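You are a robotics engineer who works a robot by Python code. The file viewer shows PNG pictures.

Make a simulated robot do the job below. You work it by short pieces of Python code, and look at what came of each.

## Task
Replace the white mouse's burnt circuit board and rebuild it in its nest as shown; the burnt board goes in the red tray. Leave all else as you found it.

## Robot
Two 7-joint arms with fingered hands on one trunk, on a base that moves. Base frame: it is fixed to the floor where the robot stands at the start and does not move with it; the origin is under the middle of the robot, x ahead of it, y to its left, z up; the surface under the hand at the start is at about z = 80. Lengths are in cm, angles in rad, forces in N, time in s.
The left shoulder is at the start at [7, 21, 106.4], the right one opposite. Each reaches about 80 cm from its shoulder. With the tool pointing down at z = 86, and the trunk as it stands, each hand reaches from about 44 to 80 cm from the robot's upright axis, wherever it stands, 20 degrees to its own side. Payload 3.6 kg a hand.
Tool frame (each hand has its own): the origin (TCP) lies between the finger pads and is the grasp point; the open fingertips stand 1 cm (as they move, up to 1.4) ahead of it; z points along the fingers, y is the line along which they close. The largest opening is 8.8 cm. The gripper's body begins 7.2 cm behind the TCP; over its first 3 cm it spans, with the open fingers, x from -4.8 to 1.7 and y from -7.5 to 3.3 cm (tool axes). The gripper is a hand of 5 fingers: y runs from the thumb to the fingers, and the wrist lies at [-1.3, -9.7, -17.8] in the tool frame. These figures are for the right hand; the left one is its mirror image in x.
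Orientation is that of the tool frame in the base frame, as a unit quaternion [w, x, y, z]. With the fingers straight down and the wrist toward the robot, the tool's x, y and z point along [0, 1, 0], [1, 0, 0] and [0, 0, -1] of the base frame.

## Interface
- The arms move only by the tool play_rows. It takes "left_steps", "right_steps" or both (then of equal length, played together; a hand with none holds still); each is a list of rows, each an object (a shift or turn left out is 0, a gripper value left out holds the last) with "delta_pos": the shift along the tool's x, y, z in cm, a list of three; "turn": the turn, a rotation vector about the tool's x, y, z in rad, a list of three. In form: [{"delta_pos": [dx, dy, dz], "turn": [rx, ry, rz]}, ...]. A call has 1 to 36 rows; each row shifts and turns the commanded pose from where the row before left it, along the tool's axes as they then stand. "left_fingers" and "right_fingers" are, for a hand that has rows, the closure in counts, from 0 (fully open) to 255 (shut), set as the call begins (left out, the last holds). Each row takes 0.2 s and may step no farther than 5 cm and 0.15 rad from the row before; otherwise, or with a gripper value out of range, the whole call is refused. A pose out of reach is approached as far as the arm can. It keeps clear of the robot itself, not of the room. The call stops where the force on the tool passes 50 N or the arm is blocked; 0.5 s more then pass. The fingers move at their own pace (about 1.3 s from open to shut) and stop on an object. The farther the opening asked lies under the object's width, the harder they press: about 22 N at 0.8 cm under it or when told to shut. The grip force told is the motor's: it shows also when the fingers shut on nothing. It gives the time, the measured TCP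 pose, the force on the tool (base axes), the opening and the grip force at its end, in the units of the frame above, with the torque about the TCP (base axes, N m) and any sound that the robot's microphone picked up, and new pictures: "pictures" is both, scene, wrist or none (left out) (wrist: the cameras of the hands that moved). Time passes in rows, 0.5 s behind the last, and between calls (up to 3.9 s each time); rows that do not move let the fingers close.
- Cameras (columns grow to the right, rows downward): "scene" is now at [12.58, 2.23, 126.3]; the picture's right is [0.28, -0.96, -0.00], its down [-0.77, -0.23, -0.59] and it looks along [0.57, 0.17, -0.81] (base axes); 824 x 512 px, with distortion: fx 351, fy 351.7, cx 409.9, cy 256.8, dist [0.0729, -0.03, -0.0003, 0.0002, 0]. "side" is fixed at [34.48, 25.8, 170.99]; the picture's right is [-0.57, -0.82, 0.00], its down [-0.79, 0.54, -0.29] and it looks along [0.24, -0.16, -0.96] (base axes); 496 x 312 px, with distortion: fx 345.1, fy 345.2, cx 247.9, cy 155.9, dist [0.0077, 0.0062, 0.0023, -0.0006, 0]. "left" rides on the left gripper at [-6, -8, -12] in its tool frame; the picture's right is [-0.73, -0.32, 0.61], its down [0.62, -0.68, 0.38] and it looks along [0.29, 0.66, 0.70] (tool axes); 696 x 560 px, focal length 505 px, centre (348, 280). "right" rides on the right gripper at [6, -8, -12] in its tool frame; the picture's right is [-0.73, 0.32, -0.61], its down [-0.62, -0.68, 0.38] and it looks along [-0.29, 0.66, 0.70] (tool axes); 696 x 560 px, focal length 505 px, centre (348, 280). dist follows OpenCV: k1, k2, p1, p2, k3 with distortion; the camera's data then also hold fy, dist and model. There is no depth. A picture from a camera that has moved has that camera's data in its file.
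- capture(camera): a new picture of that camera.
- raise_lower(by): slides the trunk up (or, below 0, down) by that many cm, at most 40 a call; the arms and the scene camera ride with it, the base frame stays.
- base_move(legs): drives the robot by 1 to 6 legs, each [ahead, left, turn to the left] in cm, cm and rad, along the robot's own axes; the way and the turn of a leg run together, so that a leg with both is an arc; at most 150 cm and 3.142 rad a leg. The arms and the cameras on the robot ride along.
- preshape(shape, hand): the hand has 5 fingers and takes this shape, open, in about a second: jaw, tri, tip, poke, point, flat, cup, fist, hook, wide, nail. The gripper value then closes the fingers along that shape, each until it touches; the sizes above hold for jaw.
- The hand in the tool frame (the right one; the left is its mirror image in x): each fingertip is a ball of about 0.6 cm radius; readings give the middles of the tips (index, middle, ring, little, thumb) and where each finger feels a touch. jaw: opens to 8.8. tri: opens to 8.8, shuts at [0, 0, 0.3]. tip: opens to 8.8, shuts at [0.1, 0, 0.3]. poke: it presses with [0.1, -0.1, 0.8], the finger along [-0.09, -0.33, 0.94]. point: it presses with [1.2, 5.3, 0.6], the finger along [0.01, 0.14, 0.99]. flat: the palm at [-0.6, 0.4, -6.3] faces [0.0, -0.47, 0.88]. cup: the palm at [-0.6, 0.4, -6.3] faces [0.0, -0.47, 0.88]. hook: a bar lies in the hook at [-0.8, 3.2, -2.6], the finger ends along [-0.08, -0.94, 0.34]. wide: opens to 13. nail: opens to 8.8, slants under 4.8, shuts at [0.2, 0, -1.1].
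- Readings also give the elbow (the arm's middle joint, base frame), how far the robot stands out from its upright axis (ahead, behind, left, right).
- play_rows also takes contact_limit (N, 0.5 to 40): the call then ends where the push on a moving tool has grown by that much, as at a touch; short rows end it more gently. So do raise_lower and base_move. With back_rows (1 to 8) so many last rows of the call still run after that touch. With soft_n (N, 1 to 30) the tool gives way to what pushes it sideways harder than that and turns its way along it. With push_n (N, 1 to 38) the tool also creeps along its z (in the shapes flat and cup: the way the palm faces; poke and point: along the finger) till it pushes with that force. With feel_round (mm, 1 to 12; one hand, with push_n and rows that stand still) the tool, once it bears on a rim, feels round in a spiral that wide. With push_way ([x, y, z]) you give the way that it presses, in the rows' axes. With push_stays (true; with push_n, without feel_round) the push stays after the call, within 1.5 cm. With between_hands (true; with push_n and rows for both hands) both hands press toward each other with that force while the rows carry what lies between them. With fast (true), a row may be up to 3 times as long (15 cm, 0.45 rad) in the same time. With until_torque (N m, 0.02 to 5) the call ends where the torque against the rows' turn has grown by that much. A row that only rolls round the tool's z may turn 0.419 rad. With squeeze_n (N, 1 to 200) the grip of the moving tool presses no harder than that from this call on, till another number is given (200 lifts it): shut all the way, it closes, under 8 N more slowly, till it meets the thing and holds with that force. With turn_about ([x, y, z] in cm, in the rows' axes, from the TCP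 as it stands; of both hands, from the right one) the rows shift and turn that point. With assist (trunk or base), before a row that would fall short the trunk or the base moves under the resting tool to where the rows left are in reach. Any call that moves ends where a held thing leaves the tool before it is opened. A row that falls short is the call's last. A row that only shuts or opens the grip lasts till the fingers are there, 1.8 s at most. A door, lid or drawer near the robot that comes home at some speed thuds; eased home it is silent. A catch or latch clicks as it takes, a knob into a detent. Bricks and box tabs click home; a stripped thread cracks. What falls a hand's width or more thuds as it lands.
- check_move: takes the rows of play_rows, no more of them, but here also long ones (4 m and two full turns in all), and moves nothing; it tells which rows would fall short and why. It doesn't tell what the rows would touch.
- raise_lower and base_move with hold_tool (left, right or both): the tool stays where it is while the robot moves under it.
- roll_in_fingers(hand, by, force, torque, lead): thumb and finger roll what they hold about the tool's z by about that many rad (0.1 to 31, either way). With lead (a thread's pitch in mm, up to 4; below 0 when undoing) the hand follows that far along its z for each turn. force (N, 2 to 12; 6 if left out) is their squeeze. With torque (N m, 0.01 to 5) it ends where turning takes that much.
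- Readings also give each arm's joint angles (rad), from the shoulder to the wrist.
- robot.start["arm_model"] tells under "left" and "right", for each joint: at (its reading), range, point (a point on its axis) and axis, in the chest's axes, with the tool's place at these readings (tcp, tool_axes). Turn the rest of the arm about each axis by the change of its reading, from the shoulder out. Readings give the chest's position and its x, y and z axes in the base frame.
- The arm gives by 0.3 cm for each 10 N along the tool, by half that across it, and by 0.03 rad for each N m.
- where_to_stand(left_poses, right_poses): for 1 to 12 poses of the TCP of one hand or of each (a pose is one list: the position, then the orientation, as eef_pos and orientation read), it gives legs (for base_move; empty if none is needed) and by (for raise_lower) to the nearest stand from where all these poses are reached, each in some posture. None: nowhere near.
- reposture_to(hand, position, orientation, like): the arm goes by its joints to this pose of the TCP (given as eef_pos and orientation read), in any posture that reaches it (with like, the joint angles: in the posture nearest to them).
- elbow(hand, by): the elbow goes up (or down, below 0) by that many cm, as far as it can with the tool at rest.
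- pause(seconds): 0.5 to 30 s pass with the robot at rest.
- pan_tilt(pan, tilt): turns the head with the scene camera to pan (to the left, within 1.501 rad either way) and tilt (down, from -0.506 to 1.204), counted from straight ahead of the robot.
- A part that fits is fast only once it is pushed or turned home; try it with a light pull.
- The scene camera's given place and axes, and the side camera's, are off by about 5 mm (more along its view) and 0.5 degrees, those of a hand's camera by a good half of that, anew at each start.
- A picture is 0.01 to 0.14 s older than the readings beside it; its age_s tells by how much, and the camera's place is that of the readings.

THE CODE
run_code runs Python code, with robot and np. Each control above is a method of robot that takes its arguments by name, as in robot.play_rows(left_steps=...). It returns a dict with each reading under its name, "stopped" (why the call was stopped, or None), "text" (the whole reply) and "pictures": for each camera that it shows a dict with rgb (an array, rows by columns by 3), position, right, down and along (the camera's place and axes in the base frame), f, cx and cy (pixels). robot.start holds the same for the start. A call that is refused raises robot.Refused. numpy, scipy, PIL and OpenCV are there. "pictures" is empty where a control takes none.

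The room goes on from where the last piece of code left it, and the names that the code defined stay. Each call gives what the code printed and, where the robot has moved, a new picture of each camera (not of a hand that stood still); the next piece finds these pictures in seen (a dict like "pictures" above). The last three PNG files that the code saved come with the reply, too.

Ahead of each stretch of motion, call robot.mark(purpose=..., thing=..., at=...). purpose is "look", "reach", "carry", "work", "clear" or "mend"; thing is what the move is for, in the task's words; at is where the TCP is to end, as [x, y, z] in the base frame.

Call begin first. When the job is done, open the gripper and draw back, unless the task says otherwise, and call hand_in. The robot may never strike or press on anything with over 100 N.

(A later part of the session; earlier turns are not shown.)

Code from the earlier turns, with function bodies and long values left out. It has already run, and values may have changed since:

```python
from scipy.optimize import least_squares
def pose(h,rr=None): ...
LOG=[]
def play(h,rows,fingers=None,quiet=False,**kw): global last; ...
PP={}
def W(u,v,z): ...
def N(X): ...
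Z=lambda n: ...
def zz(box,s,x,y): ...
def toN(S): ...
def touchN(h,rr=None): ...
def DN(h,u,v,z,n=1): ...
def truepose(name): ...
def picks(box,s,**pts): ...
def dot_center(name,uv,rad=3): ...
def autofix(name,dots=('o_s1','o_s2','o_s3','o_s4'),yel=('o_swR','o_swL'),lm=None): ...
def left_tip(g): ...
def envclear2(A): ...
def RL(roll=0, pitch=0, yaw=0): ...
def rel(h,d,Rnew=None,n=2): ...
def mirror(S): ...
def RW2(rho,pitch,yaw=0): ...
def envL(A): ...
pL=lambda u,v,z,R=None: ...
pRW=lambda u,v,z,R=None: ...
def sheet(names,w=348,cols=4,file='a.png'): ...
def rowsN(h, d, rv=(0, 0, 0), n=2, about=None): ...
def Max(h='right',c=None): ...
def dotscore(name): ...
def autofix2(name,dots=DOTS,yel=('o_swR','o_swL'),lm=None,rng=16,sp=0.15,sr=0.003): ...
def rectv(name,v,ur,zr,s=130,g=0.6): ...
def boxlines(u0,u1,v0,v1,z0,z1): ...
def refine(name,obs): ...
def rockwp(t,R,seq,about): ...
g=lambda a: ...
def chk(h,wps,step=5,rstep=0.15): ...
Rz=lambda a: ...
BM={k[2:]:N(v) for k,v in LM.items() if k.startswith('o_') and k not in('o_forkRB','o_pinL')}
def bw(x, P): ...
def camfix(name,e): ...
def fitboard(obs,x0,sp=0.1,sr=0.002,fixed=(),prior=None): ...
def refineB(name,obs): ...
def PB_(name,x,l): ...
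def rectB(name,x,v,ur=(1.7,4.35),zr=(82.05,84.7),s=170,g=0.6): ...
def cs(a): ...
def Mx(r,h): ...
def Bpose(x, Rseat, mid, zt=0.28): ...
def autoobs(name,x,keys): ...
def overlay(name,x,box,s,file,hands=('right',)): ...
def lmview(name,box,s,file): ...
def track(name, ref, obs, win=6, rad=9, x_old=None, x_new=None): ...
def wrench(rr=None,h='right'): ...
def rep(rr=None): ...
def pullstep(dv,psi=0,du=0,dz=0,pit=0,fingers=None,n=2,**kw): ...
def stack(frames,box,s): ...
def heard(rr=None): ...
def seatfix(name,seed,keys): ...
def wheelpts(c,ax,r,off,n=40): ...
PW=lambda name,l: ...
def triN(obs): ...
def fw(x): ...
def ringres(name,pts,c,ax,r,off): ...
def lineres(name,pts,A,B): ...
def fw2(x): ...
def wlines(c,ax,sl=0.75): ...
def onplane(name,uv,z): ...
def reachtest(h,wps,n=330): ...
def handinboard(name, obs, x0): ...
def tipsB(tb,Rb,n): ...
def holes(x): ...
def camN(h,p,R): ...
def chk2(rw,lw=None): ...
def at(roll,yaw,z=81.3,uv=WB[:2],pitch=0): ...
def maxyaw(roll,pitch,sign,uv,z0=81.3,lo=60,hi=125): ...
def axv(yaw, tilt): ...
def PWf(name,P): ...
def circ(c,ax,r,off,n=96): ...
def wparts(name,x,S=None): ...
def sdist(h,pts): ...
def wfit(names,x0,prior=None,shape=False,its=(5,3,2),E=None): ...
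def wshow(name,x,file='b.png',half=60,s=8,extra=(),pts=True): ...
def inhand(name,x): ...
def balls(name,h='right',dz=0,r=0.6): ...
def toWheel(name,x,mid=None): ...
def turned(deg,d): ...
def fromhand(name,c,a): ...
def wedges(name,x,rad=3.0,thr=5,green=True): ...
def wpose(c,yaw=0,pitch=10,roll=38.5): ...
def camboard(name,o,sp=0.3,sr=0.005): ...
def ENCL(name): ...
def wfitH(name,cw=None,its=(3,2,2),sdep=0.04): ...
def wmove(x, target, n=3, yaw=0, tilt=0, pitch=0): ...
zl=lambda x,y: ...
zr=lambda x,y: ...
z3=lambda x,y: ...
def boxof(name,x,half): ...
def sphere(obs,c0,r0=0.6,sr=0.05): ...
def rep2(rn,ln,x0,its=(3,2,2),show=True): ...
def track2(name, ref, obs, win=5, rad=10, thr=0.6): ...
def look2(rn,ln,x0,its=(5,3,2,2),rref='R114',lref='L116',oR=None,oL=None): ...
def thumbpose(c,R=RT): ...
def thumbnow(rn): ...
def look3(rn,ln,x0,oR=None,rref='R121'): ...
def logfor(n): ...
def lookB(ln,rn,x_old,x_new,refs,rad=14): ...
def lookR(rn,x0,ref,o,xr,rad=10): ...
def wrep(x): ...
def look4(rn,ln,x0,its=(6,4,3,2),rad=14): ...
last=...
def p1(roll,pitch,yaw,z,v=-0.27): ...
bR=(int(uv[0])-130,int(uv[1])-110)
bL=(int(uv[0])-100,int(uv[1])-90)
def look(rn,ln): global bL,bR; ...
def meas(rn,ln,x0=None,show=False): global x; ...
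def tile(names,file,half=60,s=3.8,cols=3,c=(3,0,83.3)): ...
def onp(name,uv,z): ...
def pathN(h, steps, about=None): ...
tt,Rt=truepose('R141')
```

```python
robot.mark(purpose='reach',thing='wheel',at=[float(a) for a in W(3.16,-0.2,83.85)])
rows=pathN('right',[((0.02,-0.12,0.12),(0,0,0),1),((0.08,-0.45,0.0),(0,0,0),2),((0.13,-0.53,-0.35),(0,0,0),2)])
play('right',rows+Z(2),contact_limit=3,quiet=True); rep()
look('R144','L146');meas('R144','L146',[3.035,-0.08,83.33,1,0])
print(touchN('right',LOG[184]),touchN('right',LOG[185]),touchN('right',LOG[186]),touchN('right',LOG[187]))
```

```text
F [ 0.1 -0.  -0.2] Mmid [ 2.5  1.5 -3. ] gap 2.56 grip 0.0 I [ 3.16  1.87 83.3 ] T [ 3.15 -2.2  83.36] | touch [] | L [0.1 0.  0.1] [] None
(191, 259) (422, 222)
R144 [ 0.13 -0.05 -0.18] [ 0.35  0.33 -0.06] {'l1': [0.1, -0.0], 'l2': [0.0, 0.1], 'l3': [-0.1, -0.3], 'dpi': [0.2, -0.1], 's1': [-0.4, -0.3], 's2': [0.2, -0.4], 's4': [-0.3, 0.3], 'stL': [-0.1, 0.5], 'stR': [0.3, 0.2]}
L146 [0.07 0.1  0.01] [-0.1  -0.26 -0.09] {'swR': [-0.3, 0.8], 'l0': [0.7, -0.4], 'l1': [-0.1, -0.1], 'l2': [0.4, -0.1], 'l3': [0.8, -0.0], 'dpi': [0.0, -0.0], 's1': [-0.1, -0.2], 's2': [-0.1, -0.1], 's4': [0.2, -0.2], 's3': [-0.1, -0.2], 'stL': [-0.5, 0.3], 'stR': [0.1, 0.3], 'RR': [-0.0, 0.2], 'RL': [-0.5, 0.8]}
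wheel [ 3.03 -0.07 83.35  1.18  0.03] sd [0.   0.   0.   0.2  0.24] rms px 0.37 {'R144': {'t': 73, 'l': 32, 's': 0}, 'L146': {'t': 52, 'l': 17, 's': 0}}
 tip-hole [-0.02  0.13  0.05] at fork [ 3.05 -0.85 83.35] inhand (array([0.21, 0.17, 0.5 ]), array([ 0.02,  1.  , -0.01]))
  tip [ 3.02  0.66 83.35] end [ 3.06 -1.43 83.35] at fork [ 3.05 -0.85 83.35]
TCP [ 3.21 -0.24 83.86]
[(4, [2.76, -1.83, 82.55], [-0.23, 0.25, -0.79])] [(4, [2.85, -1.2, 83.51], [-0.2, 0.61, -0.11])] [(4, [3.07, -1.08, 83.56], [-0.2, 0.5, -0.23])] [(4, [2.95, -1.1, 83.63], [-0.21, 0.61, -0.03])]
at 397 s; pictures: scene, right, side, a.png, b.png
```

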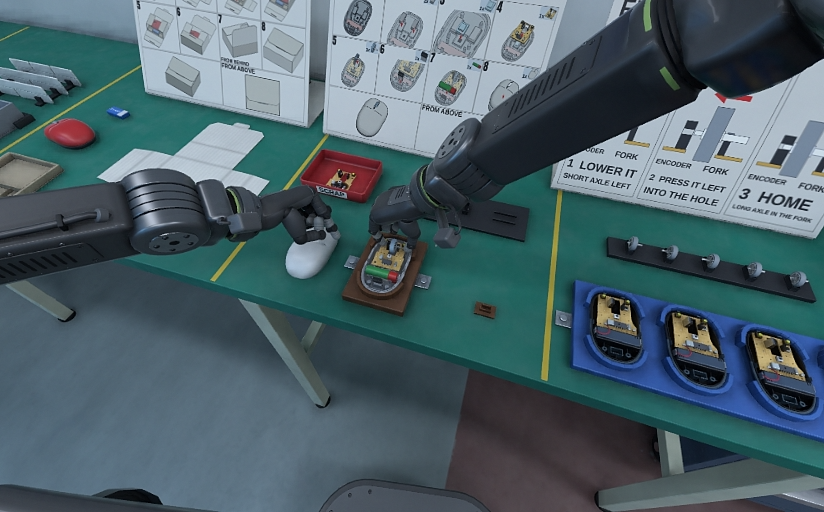

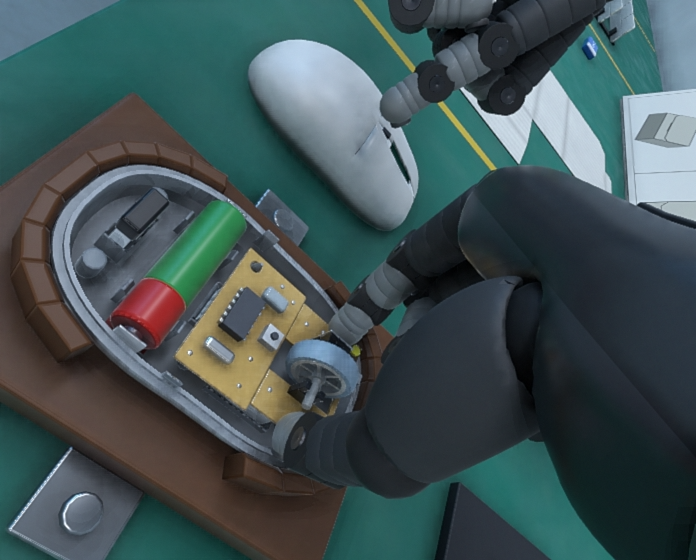

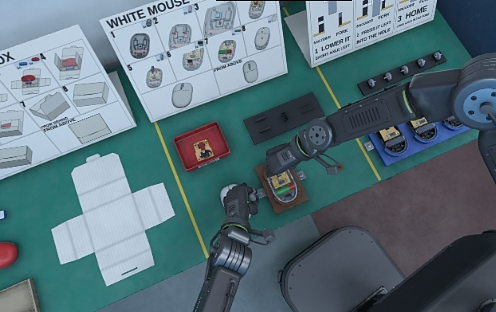

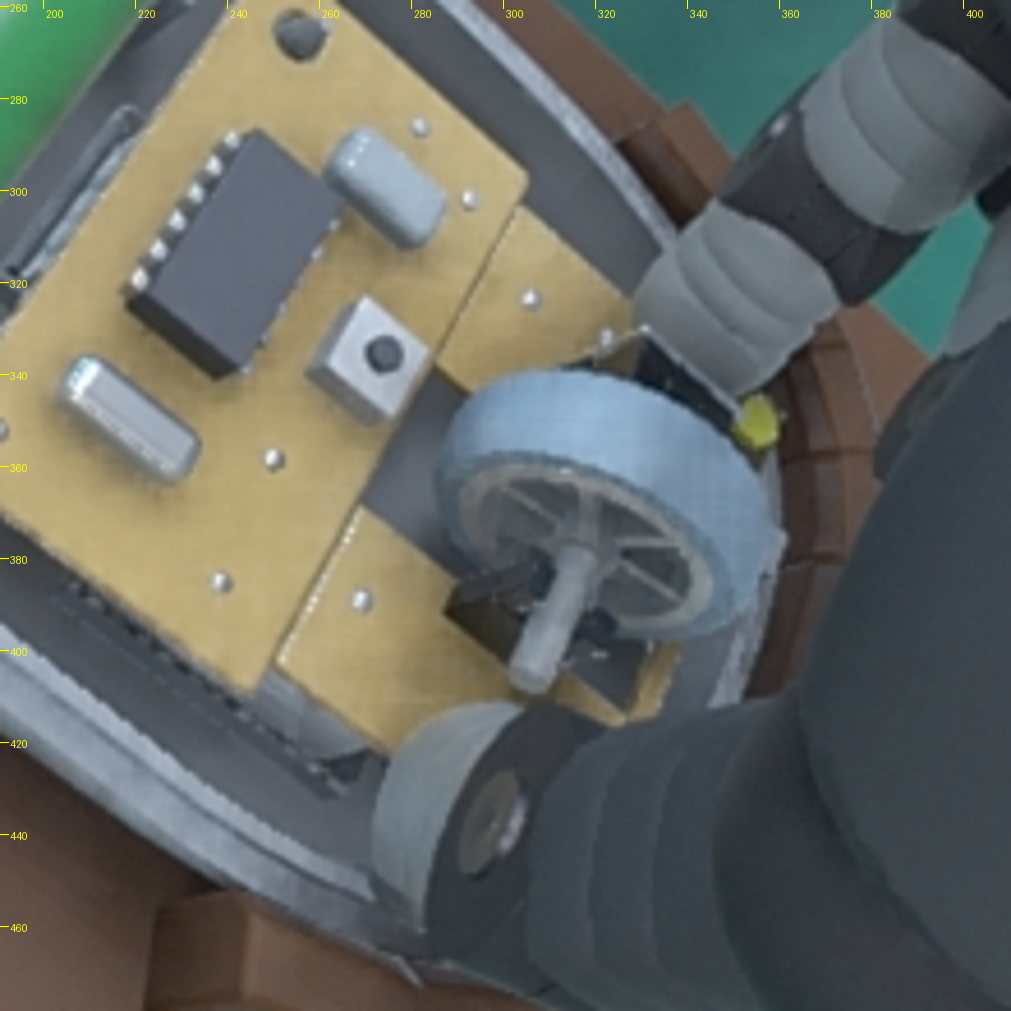

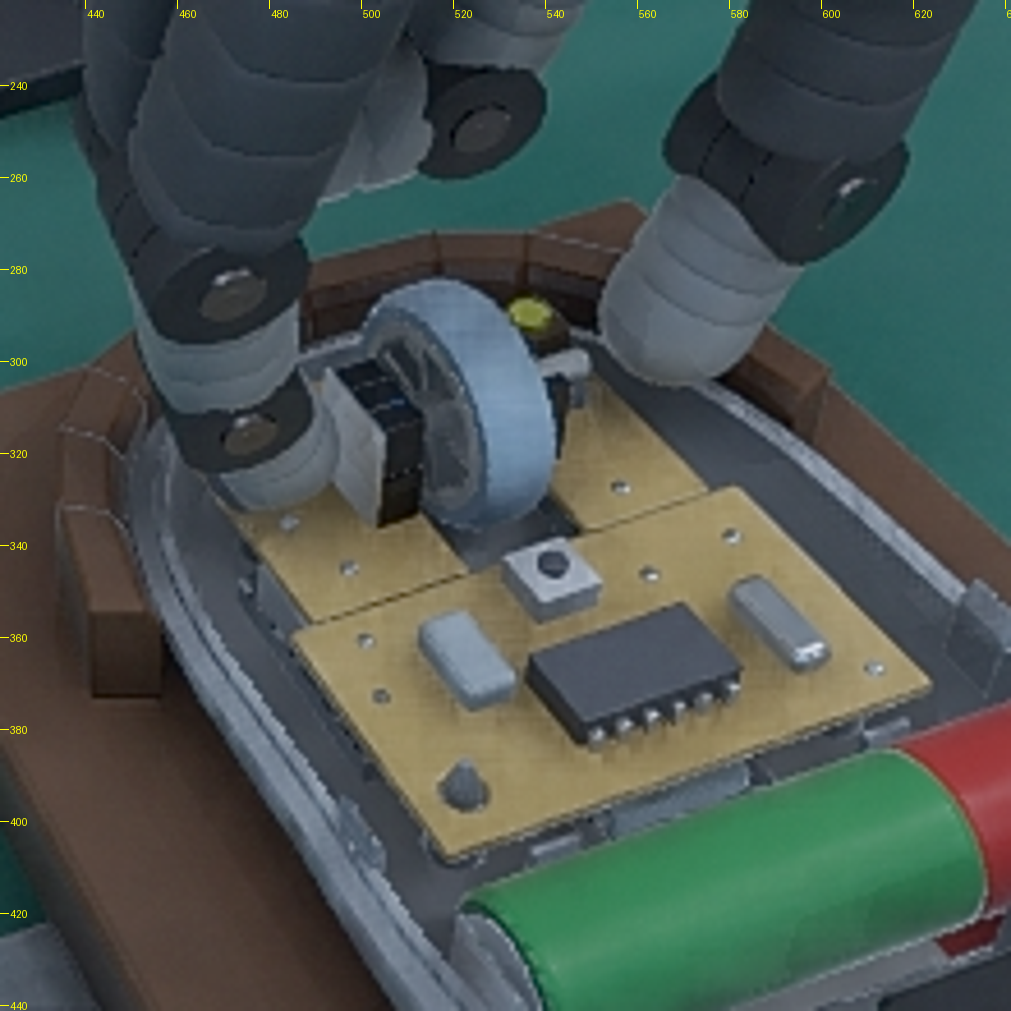

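```python
play('right',DN('right',-0.02,0.05,-0.08,2)+Z(2),186,quiet=True); rep();print(last['right_fingertips'])
look('R145','L147');meas('R145','L147',[3.035,-0.08,83.33,1,0])
```

```text
F [0.3 0.2 0.5] Mmid [-2.   0.7 -2. ] gap 2.26 grip 0.1 I [ 3.15  1.75 83.29] T [ 3.06 -2.04 83.37] | touch [] | L [-0.   0.  -0.4] [] None
[[0.02, 1.84, 0.39], [-0.75, -0.33, -3.95], [-2.13, -0.54, -4.68], [-3.09, -0.71, -5.18], [0.11, -1.95, 0.31]]
(190, 261) (422, 222)
R145 [ 0.05  0.04 -0.06] [-0.01  0.3  -0.04] {'l1': [-0.4, -0.3], 'l2': [0.2, 0.1], 'l3': [-0.2, -0.1], 'dpi': [0.1, 0.0], 's1': [-0.3, -0.2], 's2': [0.2, -0.4], 's4': [-0.2, 0.2], 'stL': [0.2, 0.6], 'stR': [0.2, 0.2]}
L147 [0.11 0.08 0.01] [-0.02 -0.15 -0.02] {'swR': [-0.3, 0.6], 'l1': [0.1, -0.0], 'l2': [0.4, -0.3], 'l3': [0.5, -0.2], 'dpi': [0.0, 0.1], 's1': [0.3, -0.3], 's2': [-0.3, -0.2], 's4': [0.6, -0.0], 's3': [-0.0, -0.2], 'stL': [-0.3, 0.1], 'stR': [-0.3, 0.0], 'RR': [0.0, 0.2], 'RL': [-0.7, 0.7]}
wheel [ 3.04 -0.05 83.34  1.08  0.78] sd [0.   0.   0.   0.2  0.23] rms px 0.38 {'R145': {'t': 76, 'l': 18, 's': 0}, 'L147': {'t': 49, 'l': 17, 's': 0}}
 tip-hole [-0.01  0.15  0.05] at fork [ 3.06 -0.85 83.33] inhand (array([0.17, 0.05, 0.38]), array([ 0.02,  1.  , -0.02]))
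  tip [ 3.03  0.68 83.35] end [ 3.07 -1.41 83.32] at fork [ 3.06 -0.85 83.33]
TCP [ 3.18 -0.1  83.73]
at 398 s; pictures: scene, side, a.png, b.png
```

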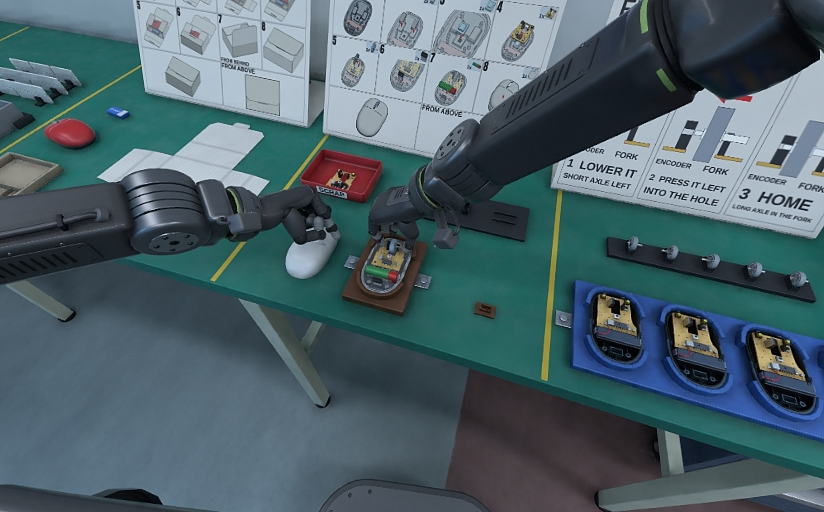

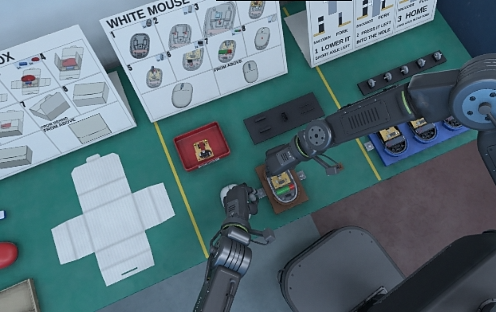

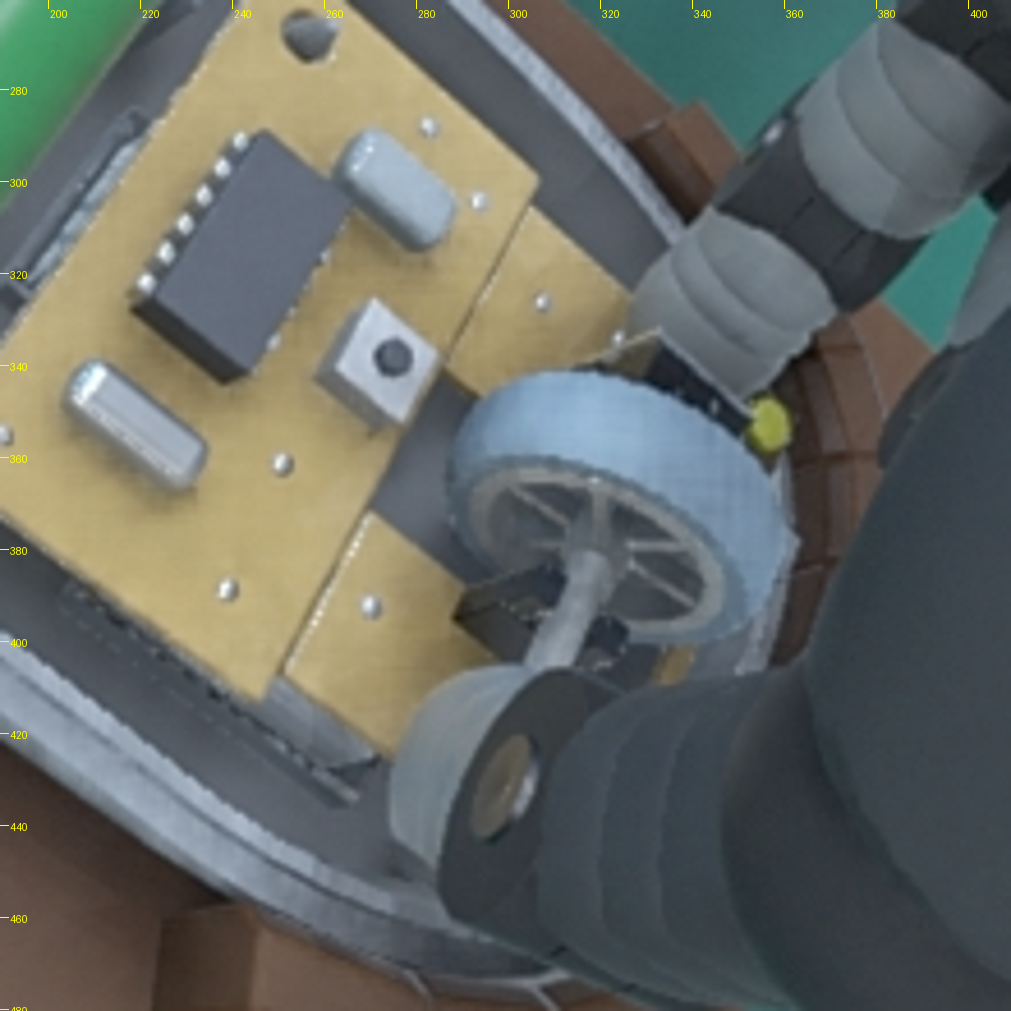

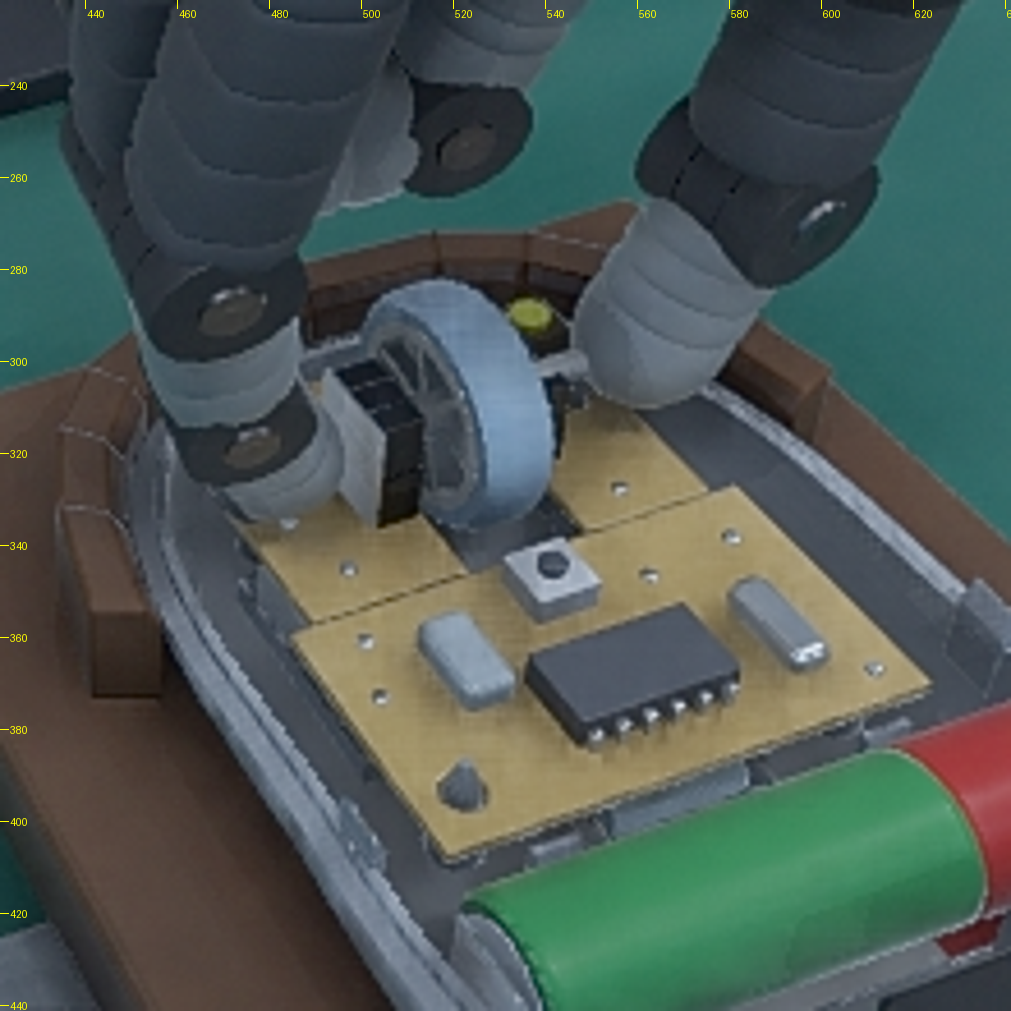

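```python
play('right',DN('right',0.04,-0.05,0.13,1)+Z(1),quiet=True); rep();print(last['right_fingertips'])
look('R146','L148');meas('R146','L148',[3.035,-0.08,83.33,1,0])
```

```text
F [ 0.7 -0.9  0.1] Mmid [1.3 5.5 1.9] gap 2.26 grip 0.1 I [ 3.23  1.81 83.35] T [ 3.14 -1.98 83.43] | touch [] | L [-0.4  0.2 -0.8] [] None
[[0.02, 1.84, 0.39], [-0.75, -0.33, -3.95], [-2.13, -0.54, -4.68], [-3.09, -0.71, -5.18], [0.11, -1.95, 0.31]]
(190, 258) (422, 222)
R146 [ 0.13 -0.06 -0.08] [0.   0.38 0.16] {'l1': [0.1, -0.2], 'l2': [0.2, 0.2], 'l3': [-0.1, -0.3], 'dpi': [0.1, 0.0], 's1': [-0.3, -0.2], 's2': [0.1, -0.7], 's4': [-0.2, 0.2], 'stL': [-0.2, 0.4], 'stR': [0.3, 0.2]}
L148 [0.16 0.11 0.01] [-0.05 -0.05  0.04] {'swR': [-0.2, 0.7], 'l0': [0.5, -0.3], 'l1': [0.1, -0.2], 'l2': [0.3, 0.1], 'l3': [0.6, -0.1], 'dpi': [0.0, -0.0], 's1': [-0.2, -0.1], 's2': [-0.0, -0.3], 's4': [0.4, -0.1], 's3': [-0.0, -0.2], 'stL': [-0.6, 0.1], 'stR': [-0.2, 0.2], 'RR': [0.0, 0.2], 'RL': [-0.7, 0.8]}
wheel [ 3.04 -0.06 83.34  1.51  0.32] sd [0.   0.   0.   0.23 0.26] rms px 0.36 {'R146': {'t': 68, 'l': 16, 's': 0}, 'L148': {'t': 52, 'l': 17, 's': 0}}
 tip-hole [-0.02  0.14  0.05] at fork [ 3.06 -0.85 83.34] inhand (array([0.18, 0.07, 0.52]), array([ 0.02,  1.  , -0.01]))
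  tip [ 3.02  0.67 83.35] end [ 3.07 -1.42 83.33] at fork [ 3.06 -0.85 83.34]
TCP [ 3.18 -0.13 83.87]
at 399 s; pictures: scene, side, a.png, b.png
```

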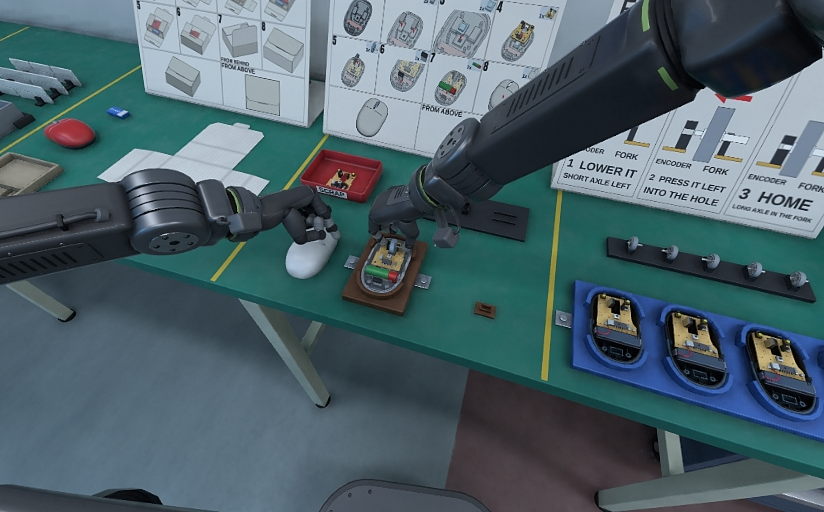

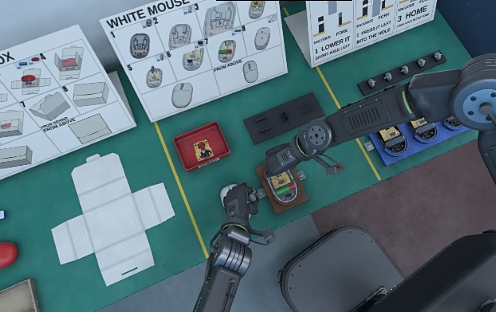

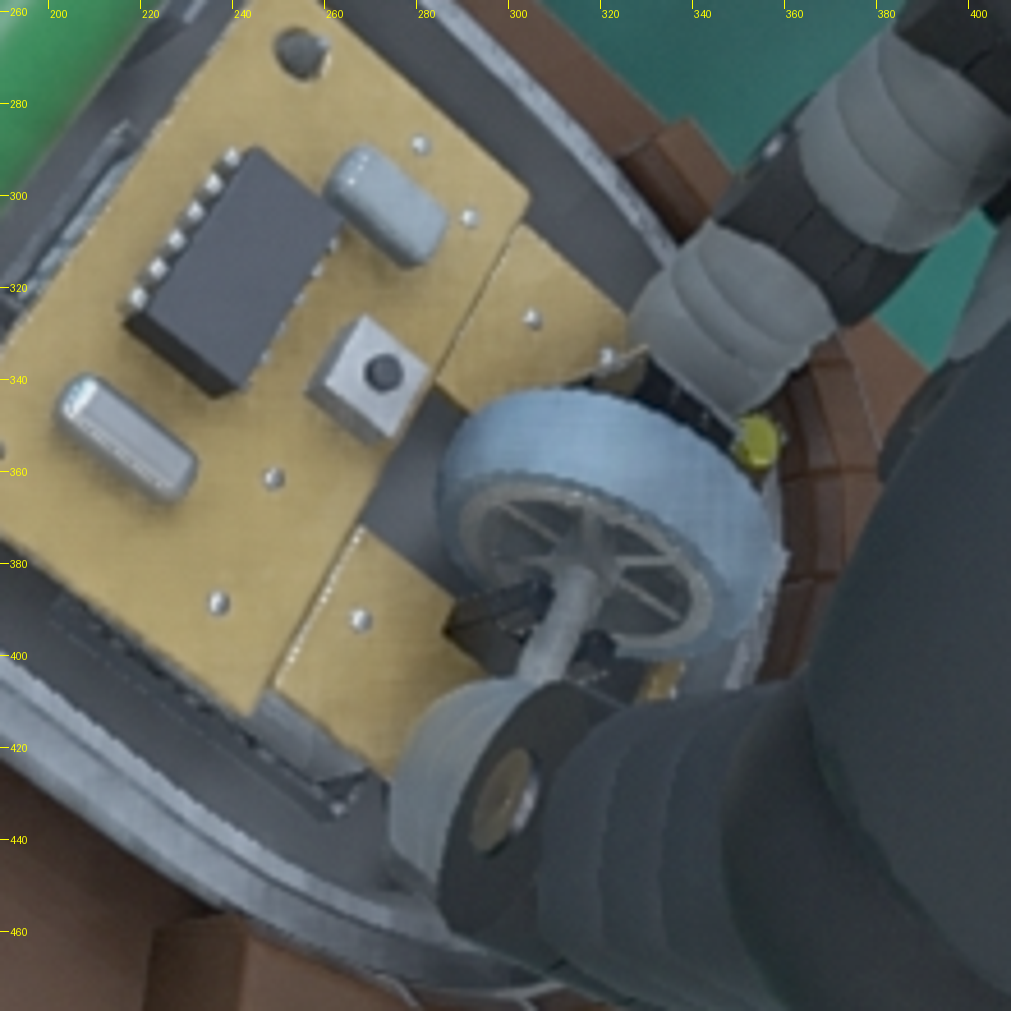

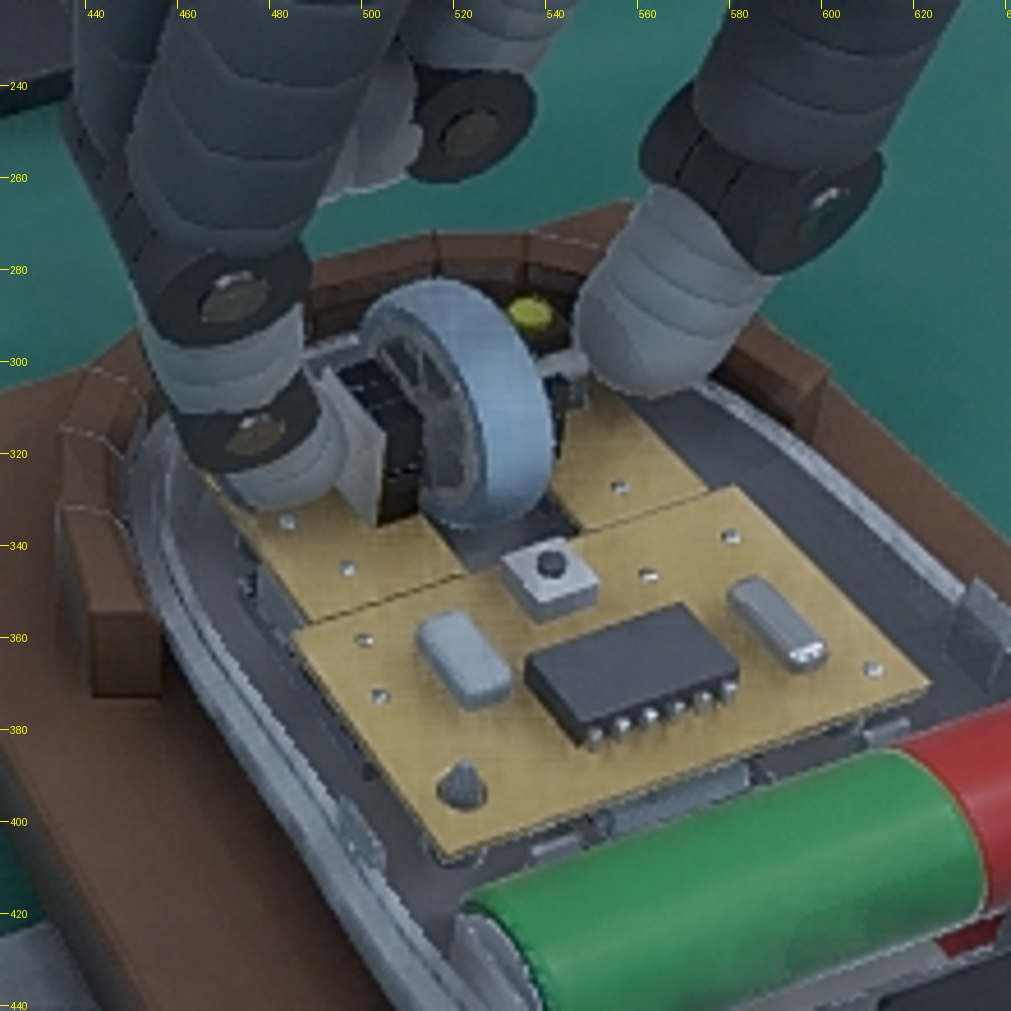

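```python
robot.mark(purpose='work',thing='wheel',at=[float(a) for a in pose('right')[0]])
play('right',Z(1)+DN('right',0,0,-0.08,1)+Z(1),255,squeeze_n=200,quiet=True); rep();print(last['right_fingertips'],touchN('right'))
look('R147','L149')
try: meas('R147','L149',[3.035,0.0,83.33,1,0])
except Exception as e: print(e)
```

```text
F [0.4 3.8 7. ] Mmid [-13.   -3.   -2.1] gap 1.2 grip 22.0 I [ 3.06  0.99 83.7 ] T [ 3.39 -0.67 84.01] | touch [(0, [0.08, -0.08, 0.06]), (4, [-0.21, -0.41, -0.77])] | L [ 0.1  1.  -0.1] [] None
[[0.16, 0.94, 0.3], [-0.75, -0.34, -4.77], [-2.12, -0.51, -5.12], [-2.9, -0.62, -5.68], [-0.19, -0.72, 0.01]] [(0, [3.13, 0.91, 83.75], [0.08, -0.08, 0.06]), (4, [3.18, -1.08, 83.25], [-0.21, -0.41, -0.77])]
(183, 264) (423, 222)
R147 [ 0.09 -0.05  0.21] [ 0.19 -0.22 -1.14] {'dpi': [-0.1, 0.2], 's1': [-0.1, 0.2], 's2': [0.2, -0.9]}
L149 [-0.35  0.34 -0.12] [-0.49 -0.24 -0.41] {'l1': [1.0, -0.5], 'l2': [-0.3, 0.2], 'dpi': [-0.0, 0.1], 's2': [1.2, -0.8], 's3': [0.1, -0.1], 'stL': [-0.2, 0.2], 'RR': [-0.4, 0.2]}
wheel [ 3.01  0.06 83.35  4.99 -5.4 ] sd [0.01 0.01 0.01 0.56 0.54] rms px 0.71 {'R147': {'t': 13, 'l': 1, 's': 0}, 'L149': {'t': 21, 'l': 8, 's': 0}}
 tip-hole [-0.09  0.26 -0.02] at fork [ 3.09 -0.85 83.43] inhand (array([ 0.4 , -0.19,  0.55]), array([0.11, 0.99, 0.09]))
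  tip [ 2.95  0.78 83.28] end [ 3.13 -1.29 83.47] at fork [ 3.09 -0.85 83.43]
TCP [ 3.38  0.23 83.92]
at 401 s; pictures: scene, right, side, a.png, b.png
```

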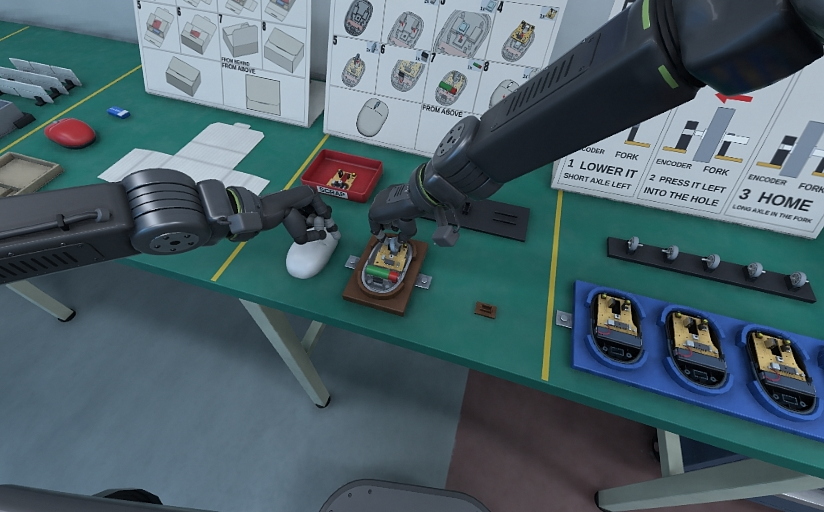

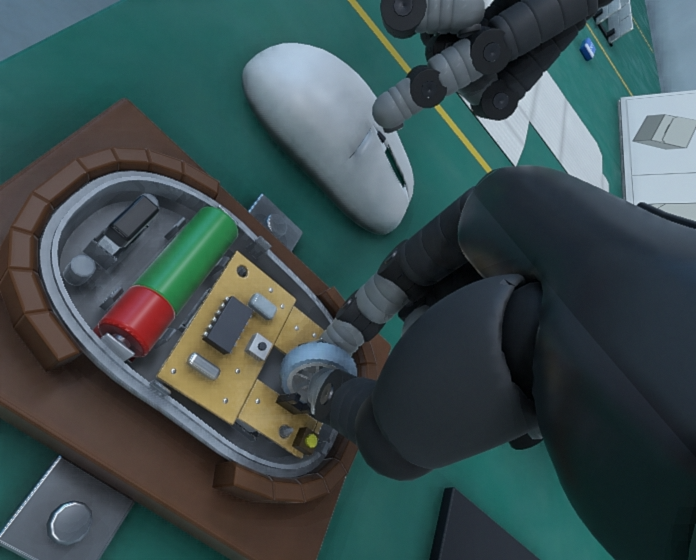

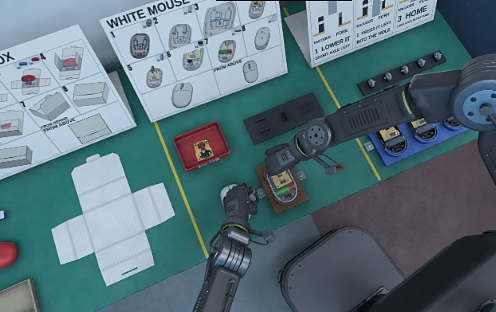

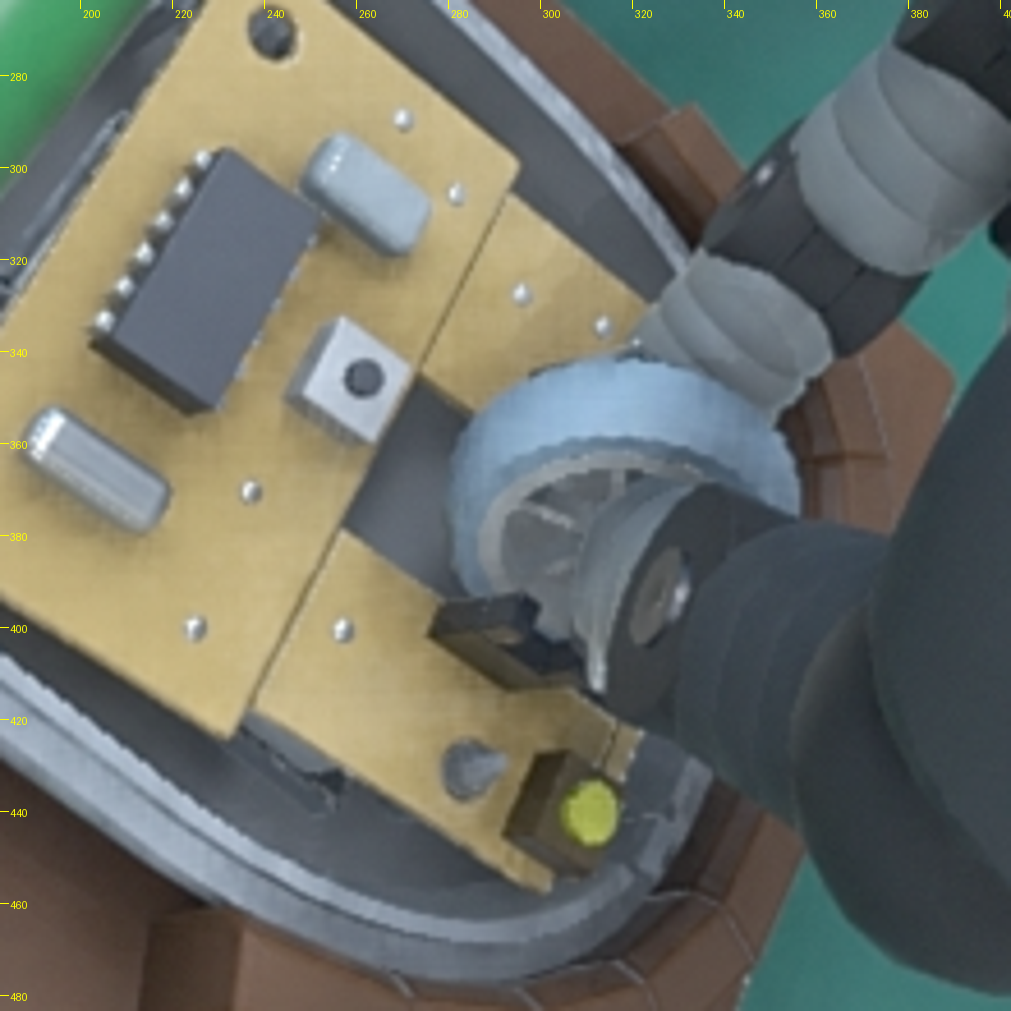

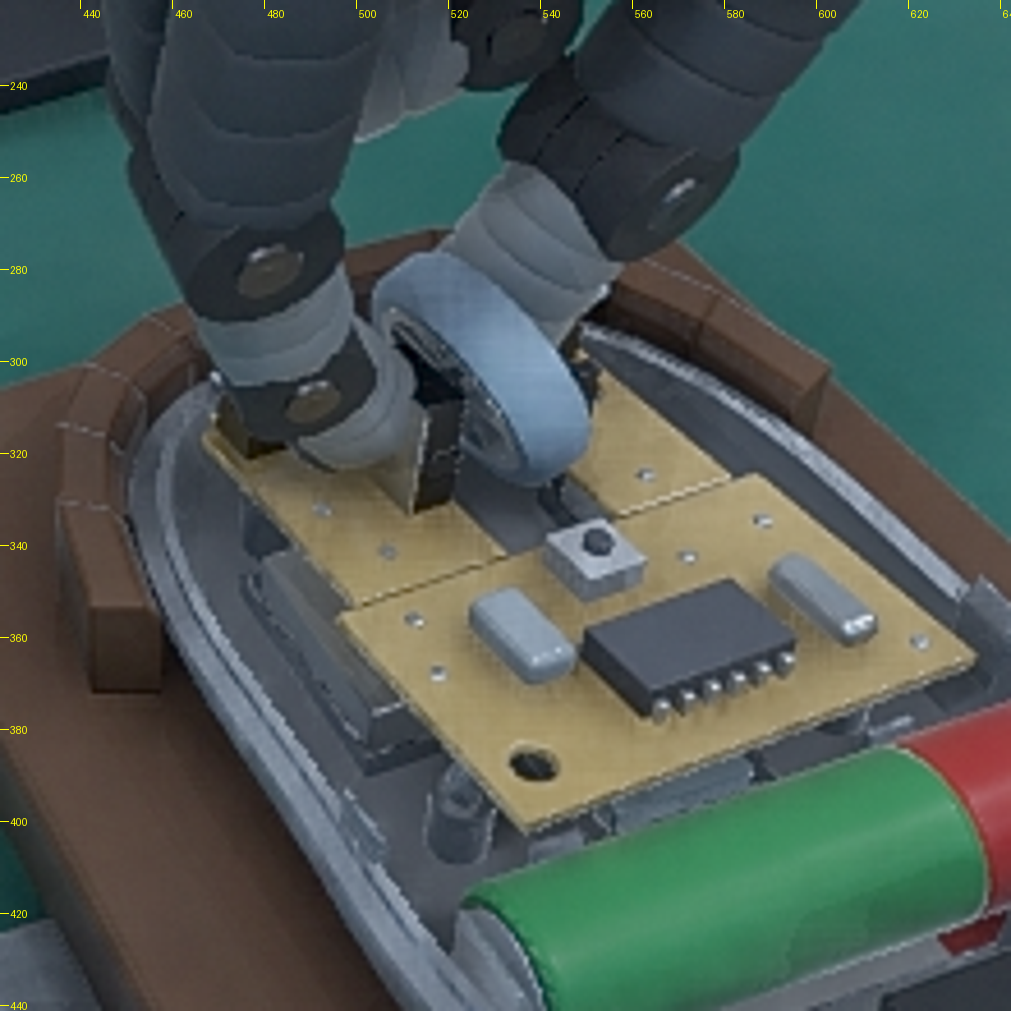

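```python
oR7=picks((183,264),4.6,l0=(603,326),l1=(521,293),l2=(456,193),l3=(403,119),dpi=(364,377),s1=(343,629),s2=(251,491),s4=(195,627),stL=(520,166),stR=(228,738),swR=(590,812),hL=(273,36))
oL9=picks((423,222),4.6,l0=(322,510),l1=(388,552),l2=(415,620),l3=(438,673),dpi=(598,540),s1=(647,474),s2=(688,557),s4=(763,520),s3=(919,641),stL=(338,619),stR=(760,474),RR=(975,657),RL=(524,830),hL=(534,764))
PP['L149']=PP['L148'].copy();PP['R147']=PP['R146'].copy()
xb=fitboard({'R147':oR7,'L149':oL9},np.zeros(6),fixed=('L149',));holes(xb)
PPw={k:PP[k].copy() for k in ('R147','L149')}
tt,Rt=truepose('R147');print('TCP world',N(tt).round(2))
def camboard2(name,o,sp=1.0,sr=0.2):
    P=np.array([BM[k] for k in o]);U=np.array(list(o.values()))
    def f(e):
        PP[name]=e;return np.r_[((PWf(name,P)-U)/0.3).ravel(),e[:3]/(sp*3),e[3:]/sr]
    s=least_squares(f,np.zeros(6),loss='soft_l1');PP[name]=s.x
    print(name,s.x[:3].round(2),np.degrees(s.x[3:]).round(2),np.abs(s.fun[:-6]*0.3).max().round(1))
camboard2('R147',oR7);camboard2('L149',oL9)
for x0 in ([3.03,0.05,83.55,0,-18],[3.0,0.05,83.5,-8,-15]):
    x=wfit(['R147','L149'],x0,its=(7,5,3,2));wrep(x)
wshow('L149',x,'a.png',half=55,s=8.5,extra=ENCL('L149'),pts=False);wshow('R147',x,'b.png',half=55,s=8.5,extra=ENCL('R147'),pts=False)
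```

```text
R147 [ 0.04 -0.01 -0.04] {'l0': [-0.5, 0.3], 'l1': [0.2, 0.0], 'l2': [-0.0, 0.2], 'l3': [-0.1, -0.0], 'dpi': [0.3, 0.0], 's1': [0.0, -0.0], 's2': [0.2, -0.1], 's4': [0.0, 0.0], 'stL': [-0.6, -0.1], 'stR': [0.1, -0.0], 'swR': [0.3, 0.2], 'hL': [-0.2, -0.6]}
L149 [0.16 0.11 0.01] {'l0': [0.9, -0.0], 'l1': [0.1, -0.1], 'l2': [0.0, -0.2], 'l3': [0.3, 0.1], 'dpi': [-0.5, 0.4], 's1': [0.1, 0.2], 's2': [-0.3, -0.3], 's4': [0.1, -0.0], 's3': [0.1, 0.2], 'stL': [-0.6, -0.4], 'stR': [-0.8, 0.0], 'RR': [0.3, 0.2], 'RL': [0.3, -0.7], 'hL': [-0.5, 0.2]}
shift [-0.18 -0.23  0.23] rot deg [4.9 1.9 4.1] sd [0.03 0.03 0.04] [0.3 0.3 0.2]
hL [-0.3  -0.4   0.46]
hR [-0.07 -0.11  0.05]
TCP world [ 3.25  0.05 84.04]
R147 [ 0.4  -1.86  0.75] [7.1  1.26 0.13] 0.4
L149 [-2.01  1.64  0.96] [-3.7  -5.39  0.72] 0.9
wheel [  3.06   0.03  83.62   2.82 -24.84] sd [0.   0.   0.   0.42 0.29] rms px 0.51 {'R147': {'t': 72, 'l': 9, 's': 0}, 'L149': {'t': 54, 'l': 11, 's': 0}}
  tip [ 3.03  0.69 83.31] end [ 3.12 -1.2  84.19] at fork [ 3.1  -0.85 84.03]
wheel [  3.05   0.03  83.62   3.34 -24.67] sd [0.   0.   0.   0.41 0.3 ] rms px 0.5 {'R147': {'t': 74, 'l': 9, 's': 0}, 'L149': {'t': 55, 'l': 10, 's': 0}}
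  tip [ 3.02  0.69 83.31] end [ 3.13 -1.2  84.18] at fork [ 3.11 -0.85 84.02]
at 401 s; pictures: a.png, b.png
```

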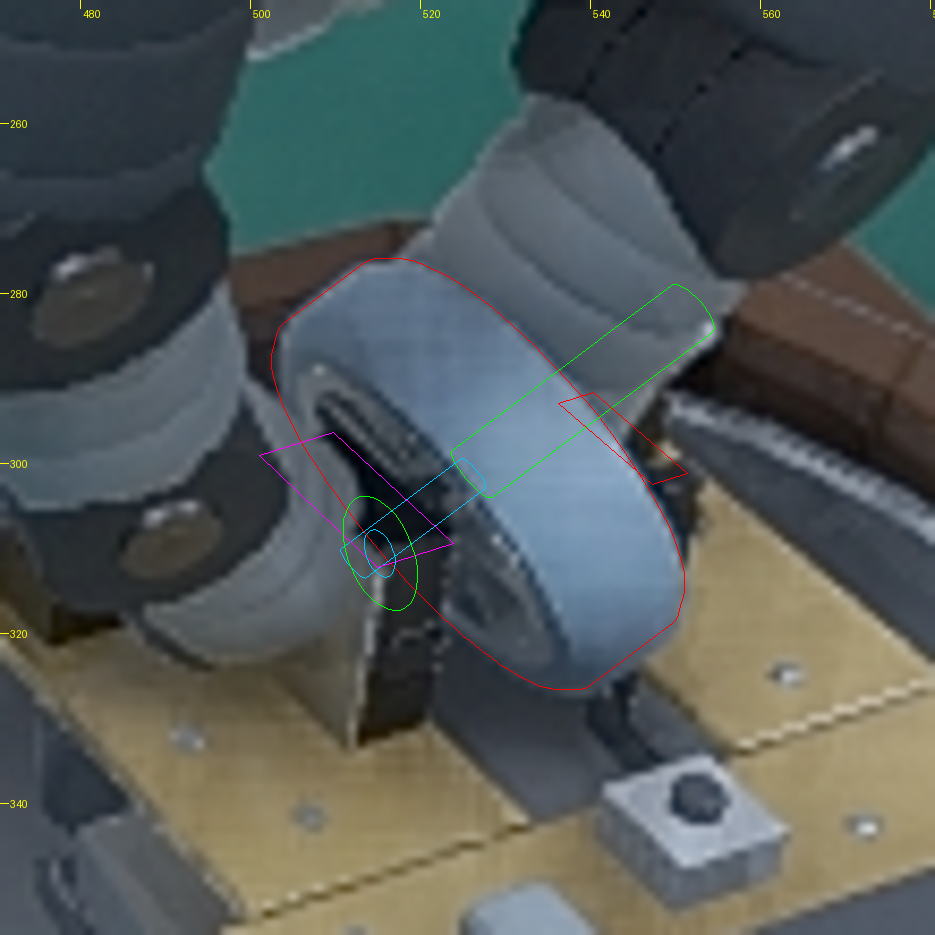

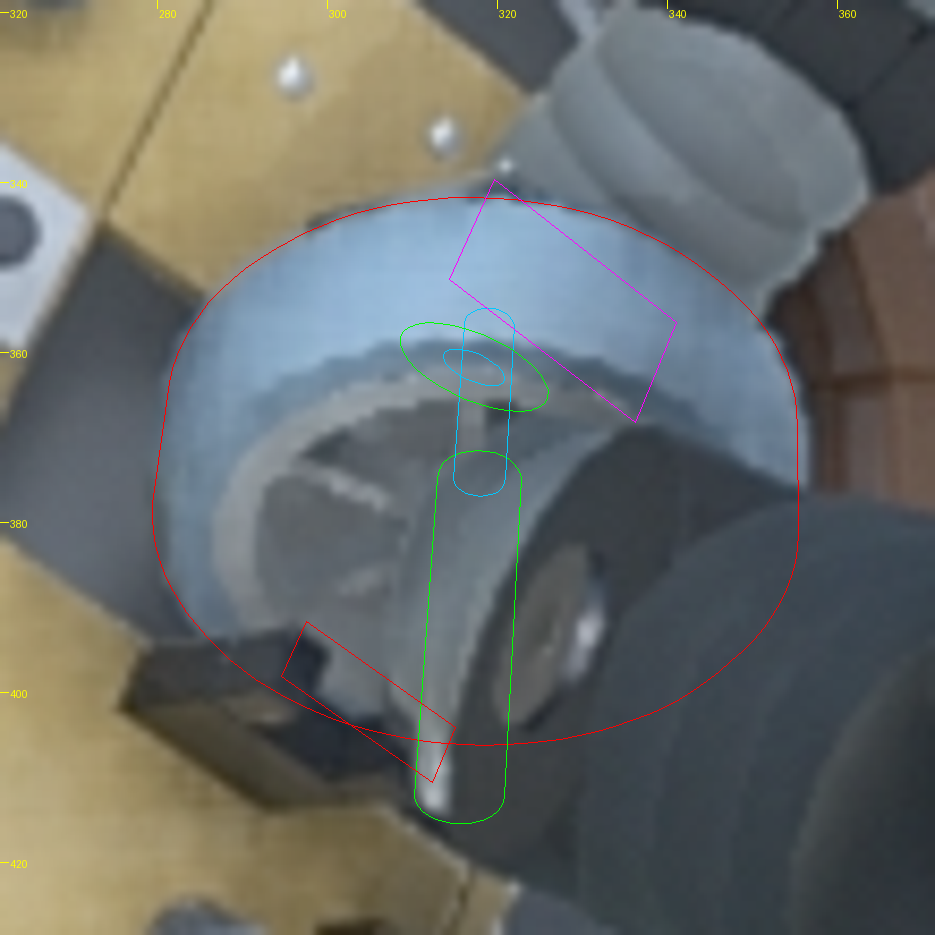

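```python
tile(['L%d'%i for i in (18,19,20,21,22,23,24,25,26,27,28,29,30,31,32,33,34,35,36,37)],'a.png',half=50,s=2.7,cols=5)
tile(['R%d'%i for i in (21,22,23,24,25,26,27,28,29,30,31,32,33,34,35,36,37,38,39,40)],'b.png',half=50,s=2.7,cols=5)
tile(['L%d'%i for i in range(60,80)],'c.png',half=50,s=2.7,cols=5)
```

```text
at 401 s; pictures: a.png, b.png, c.png
```

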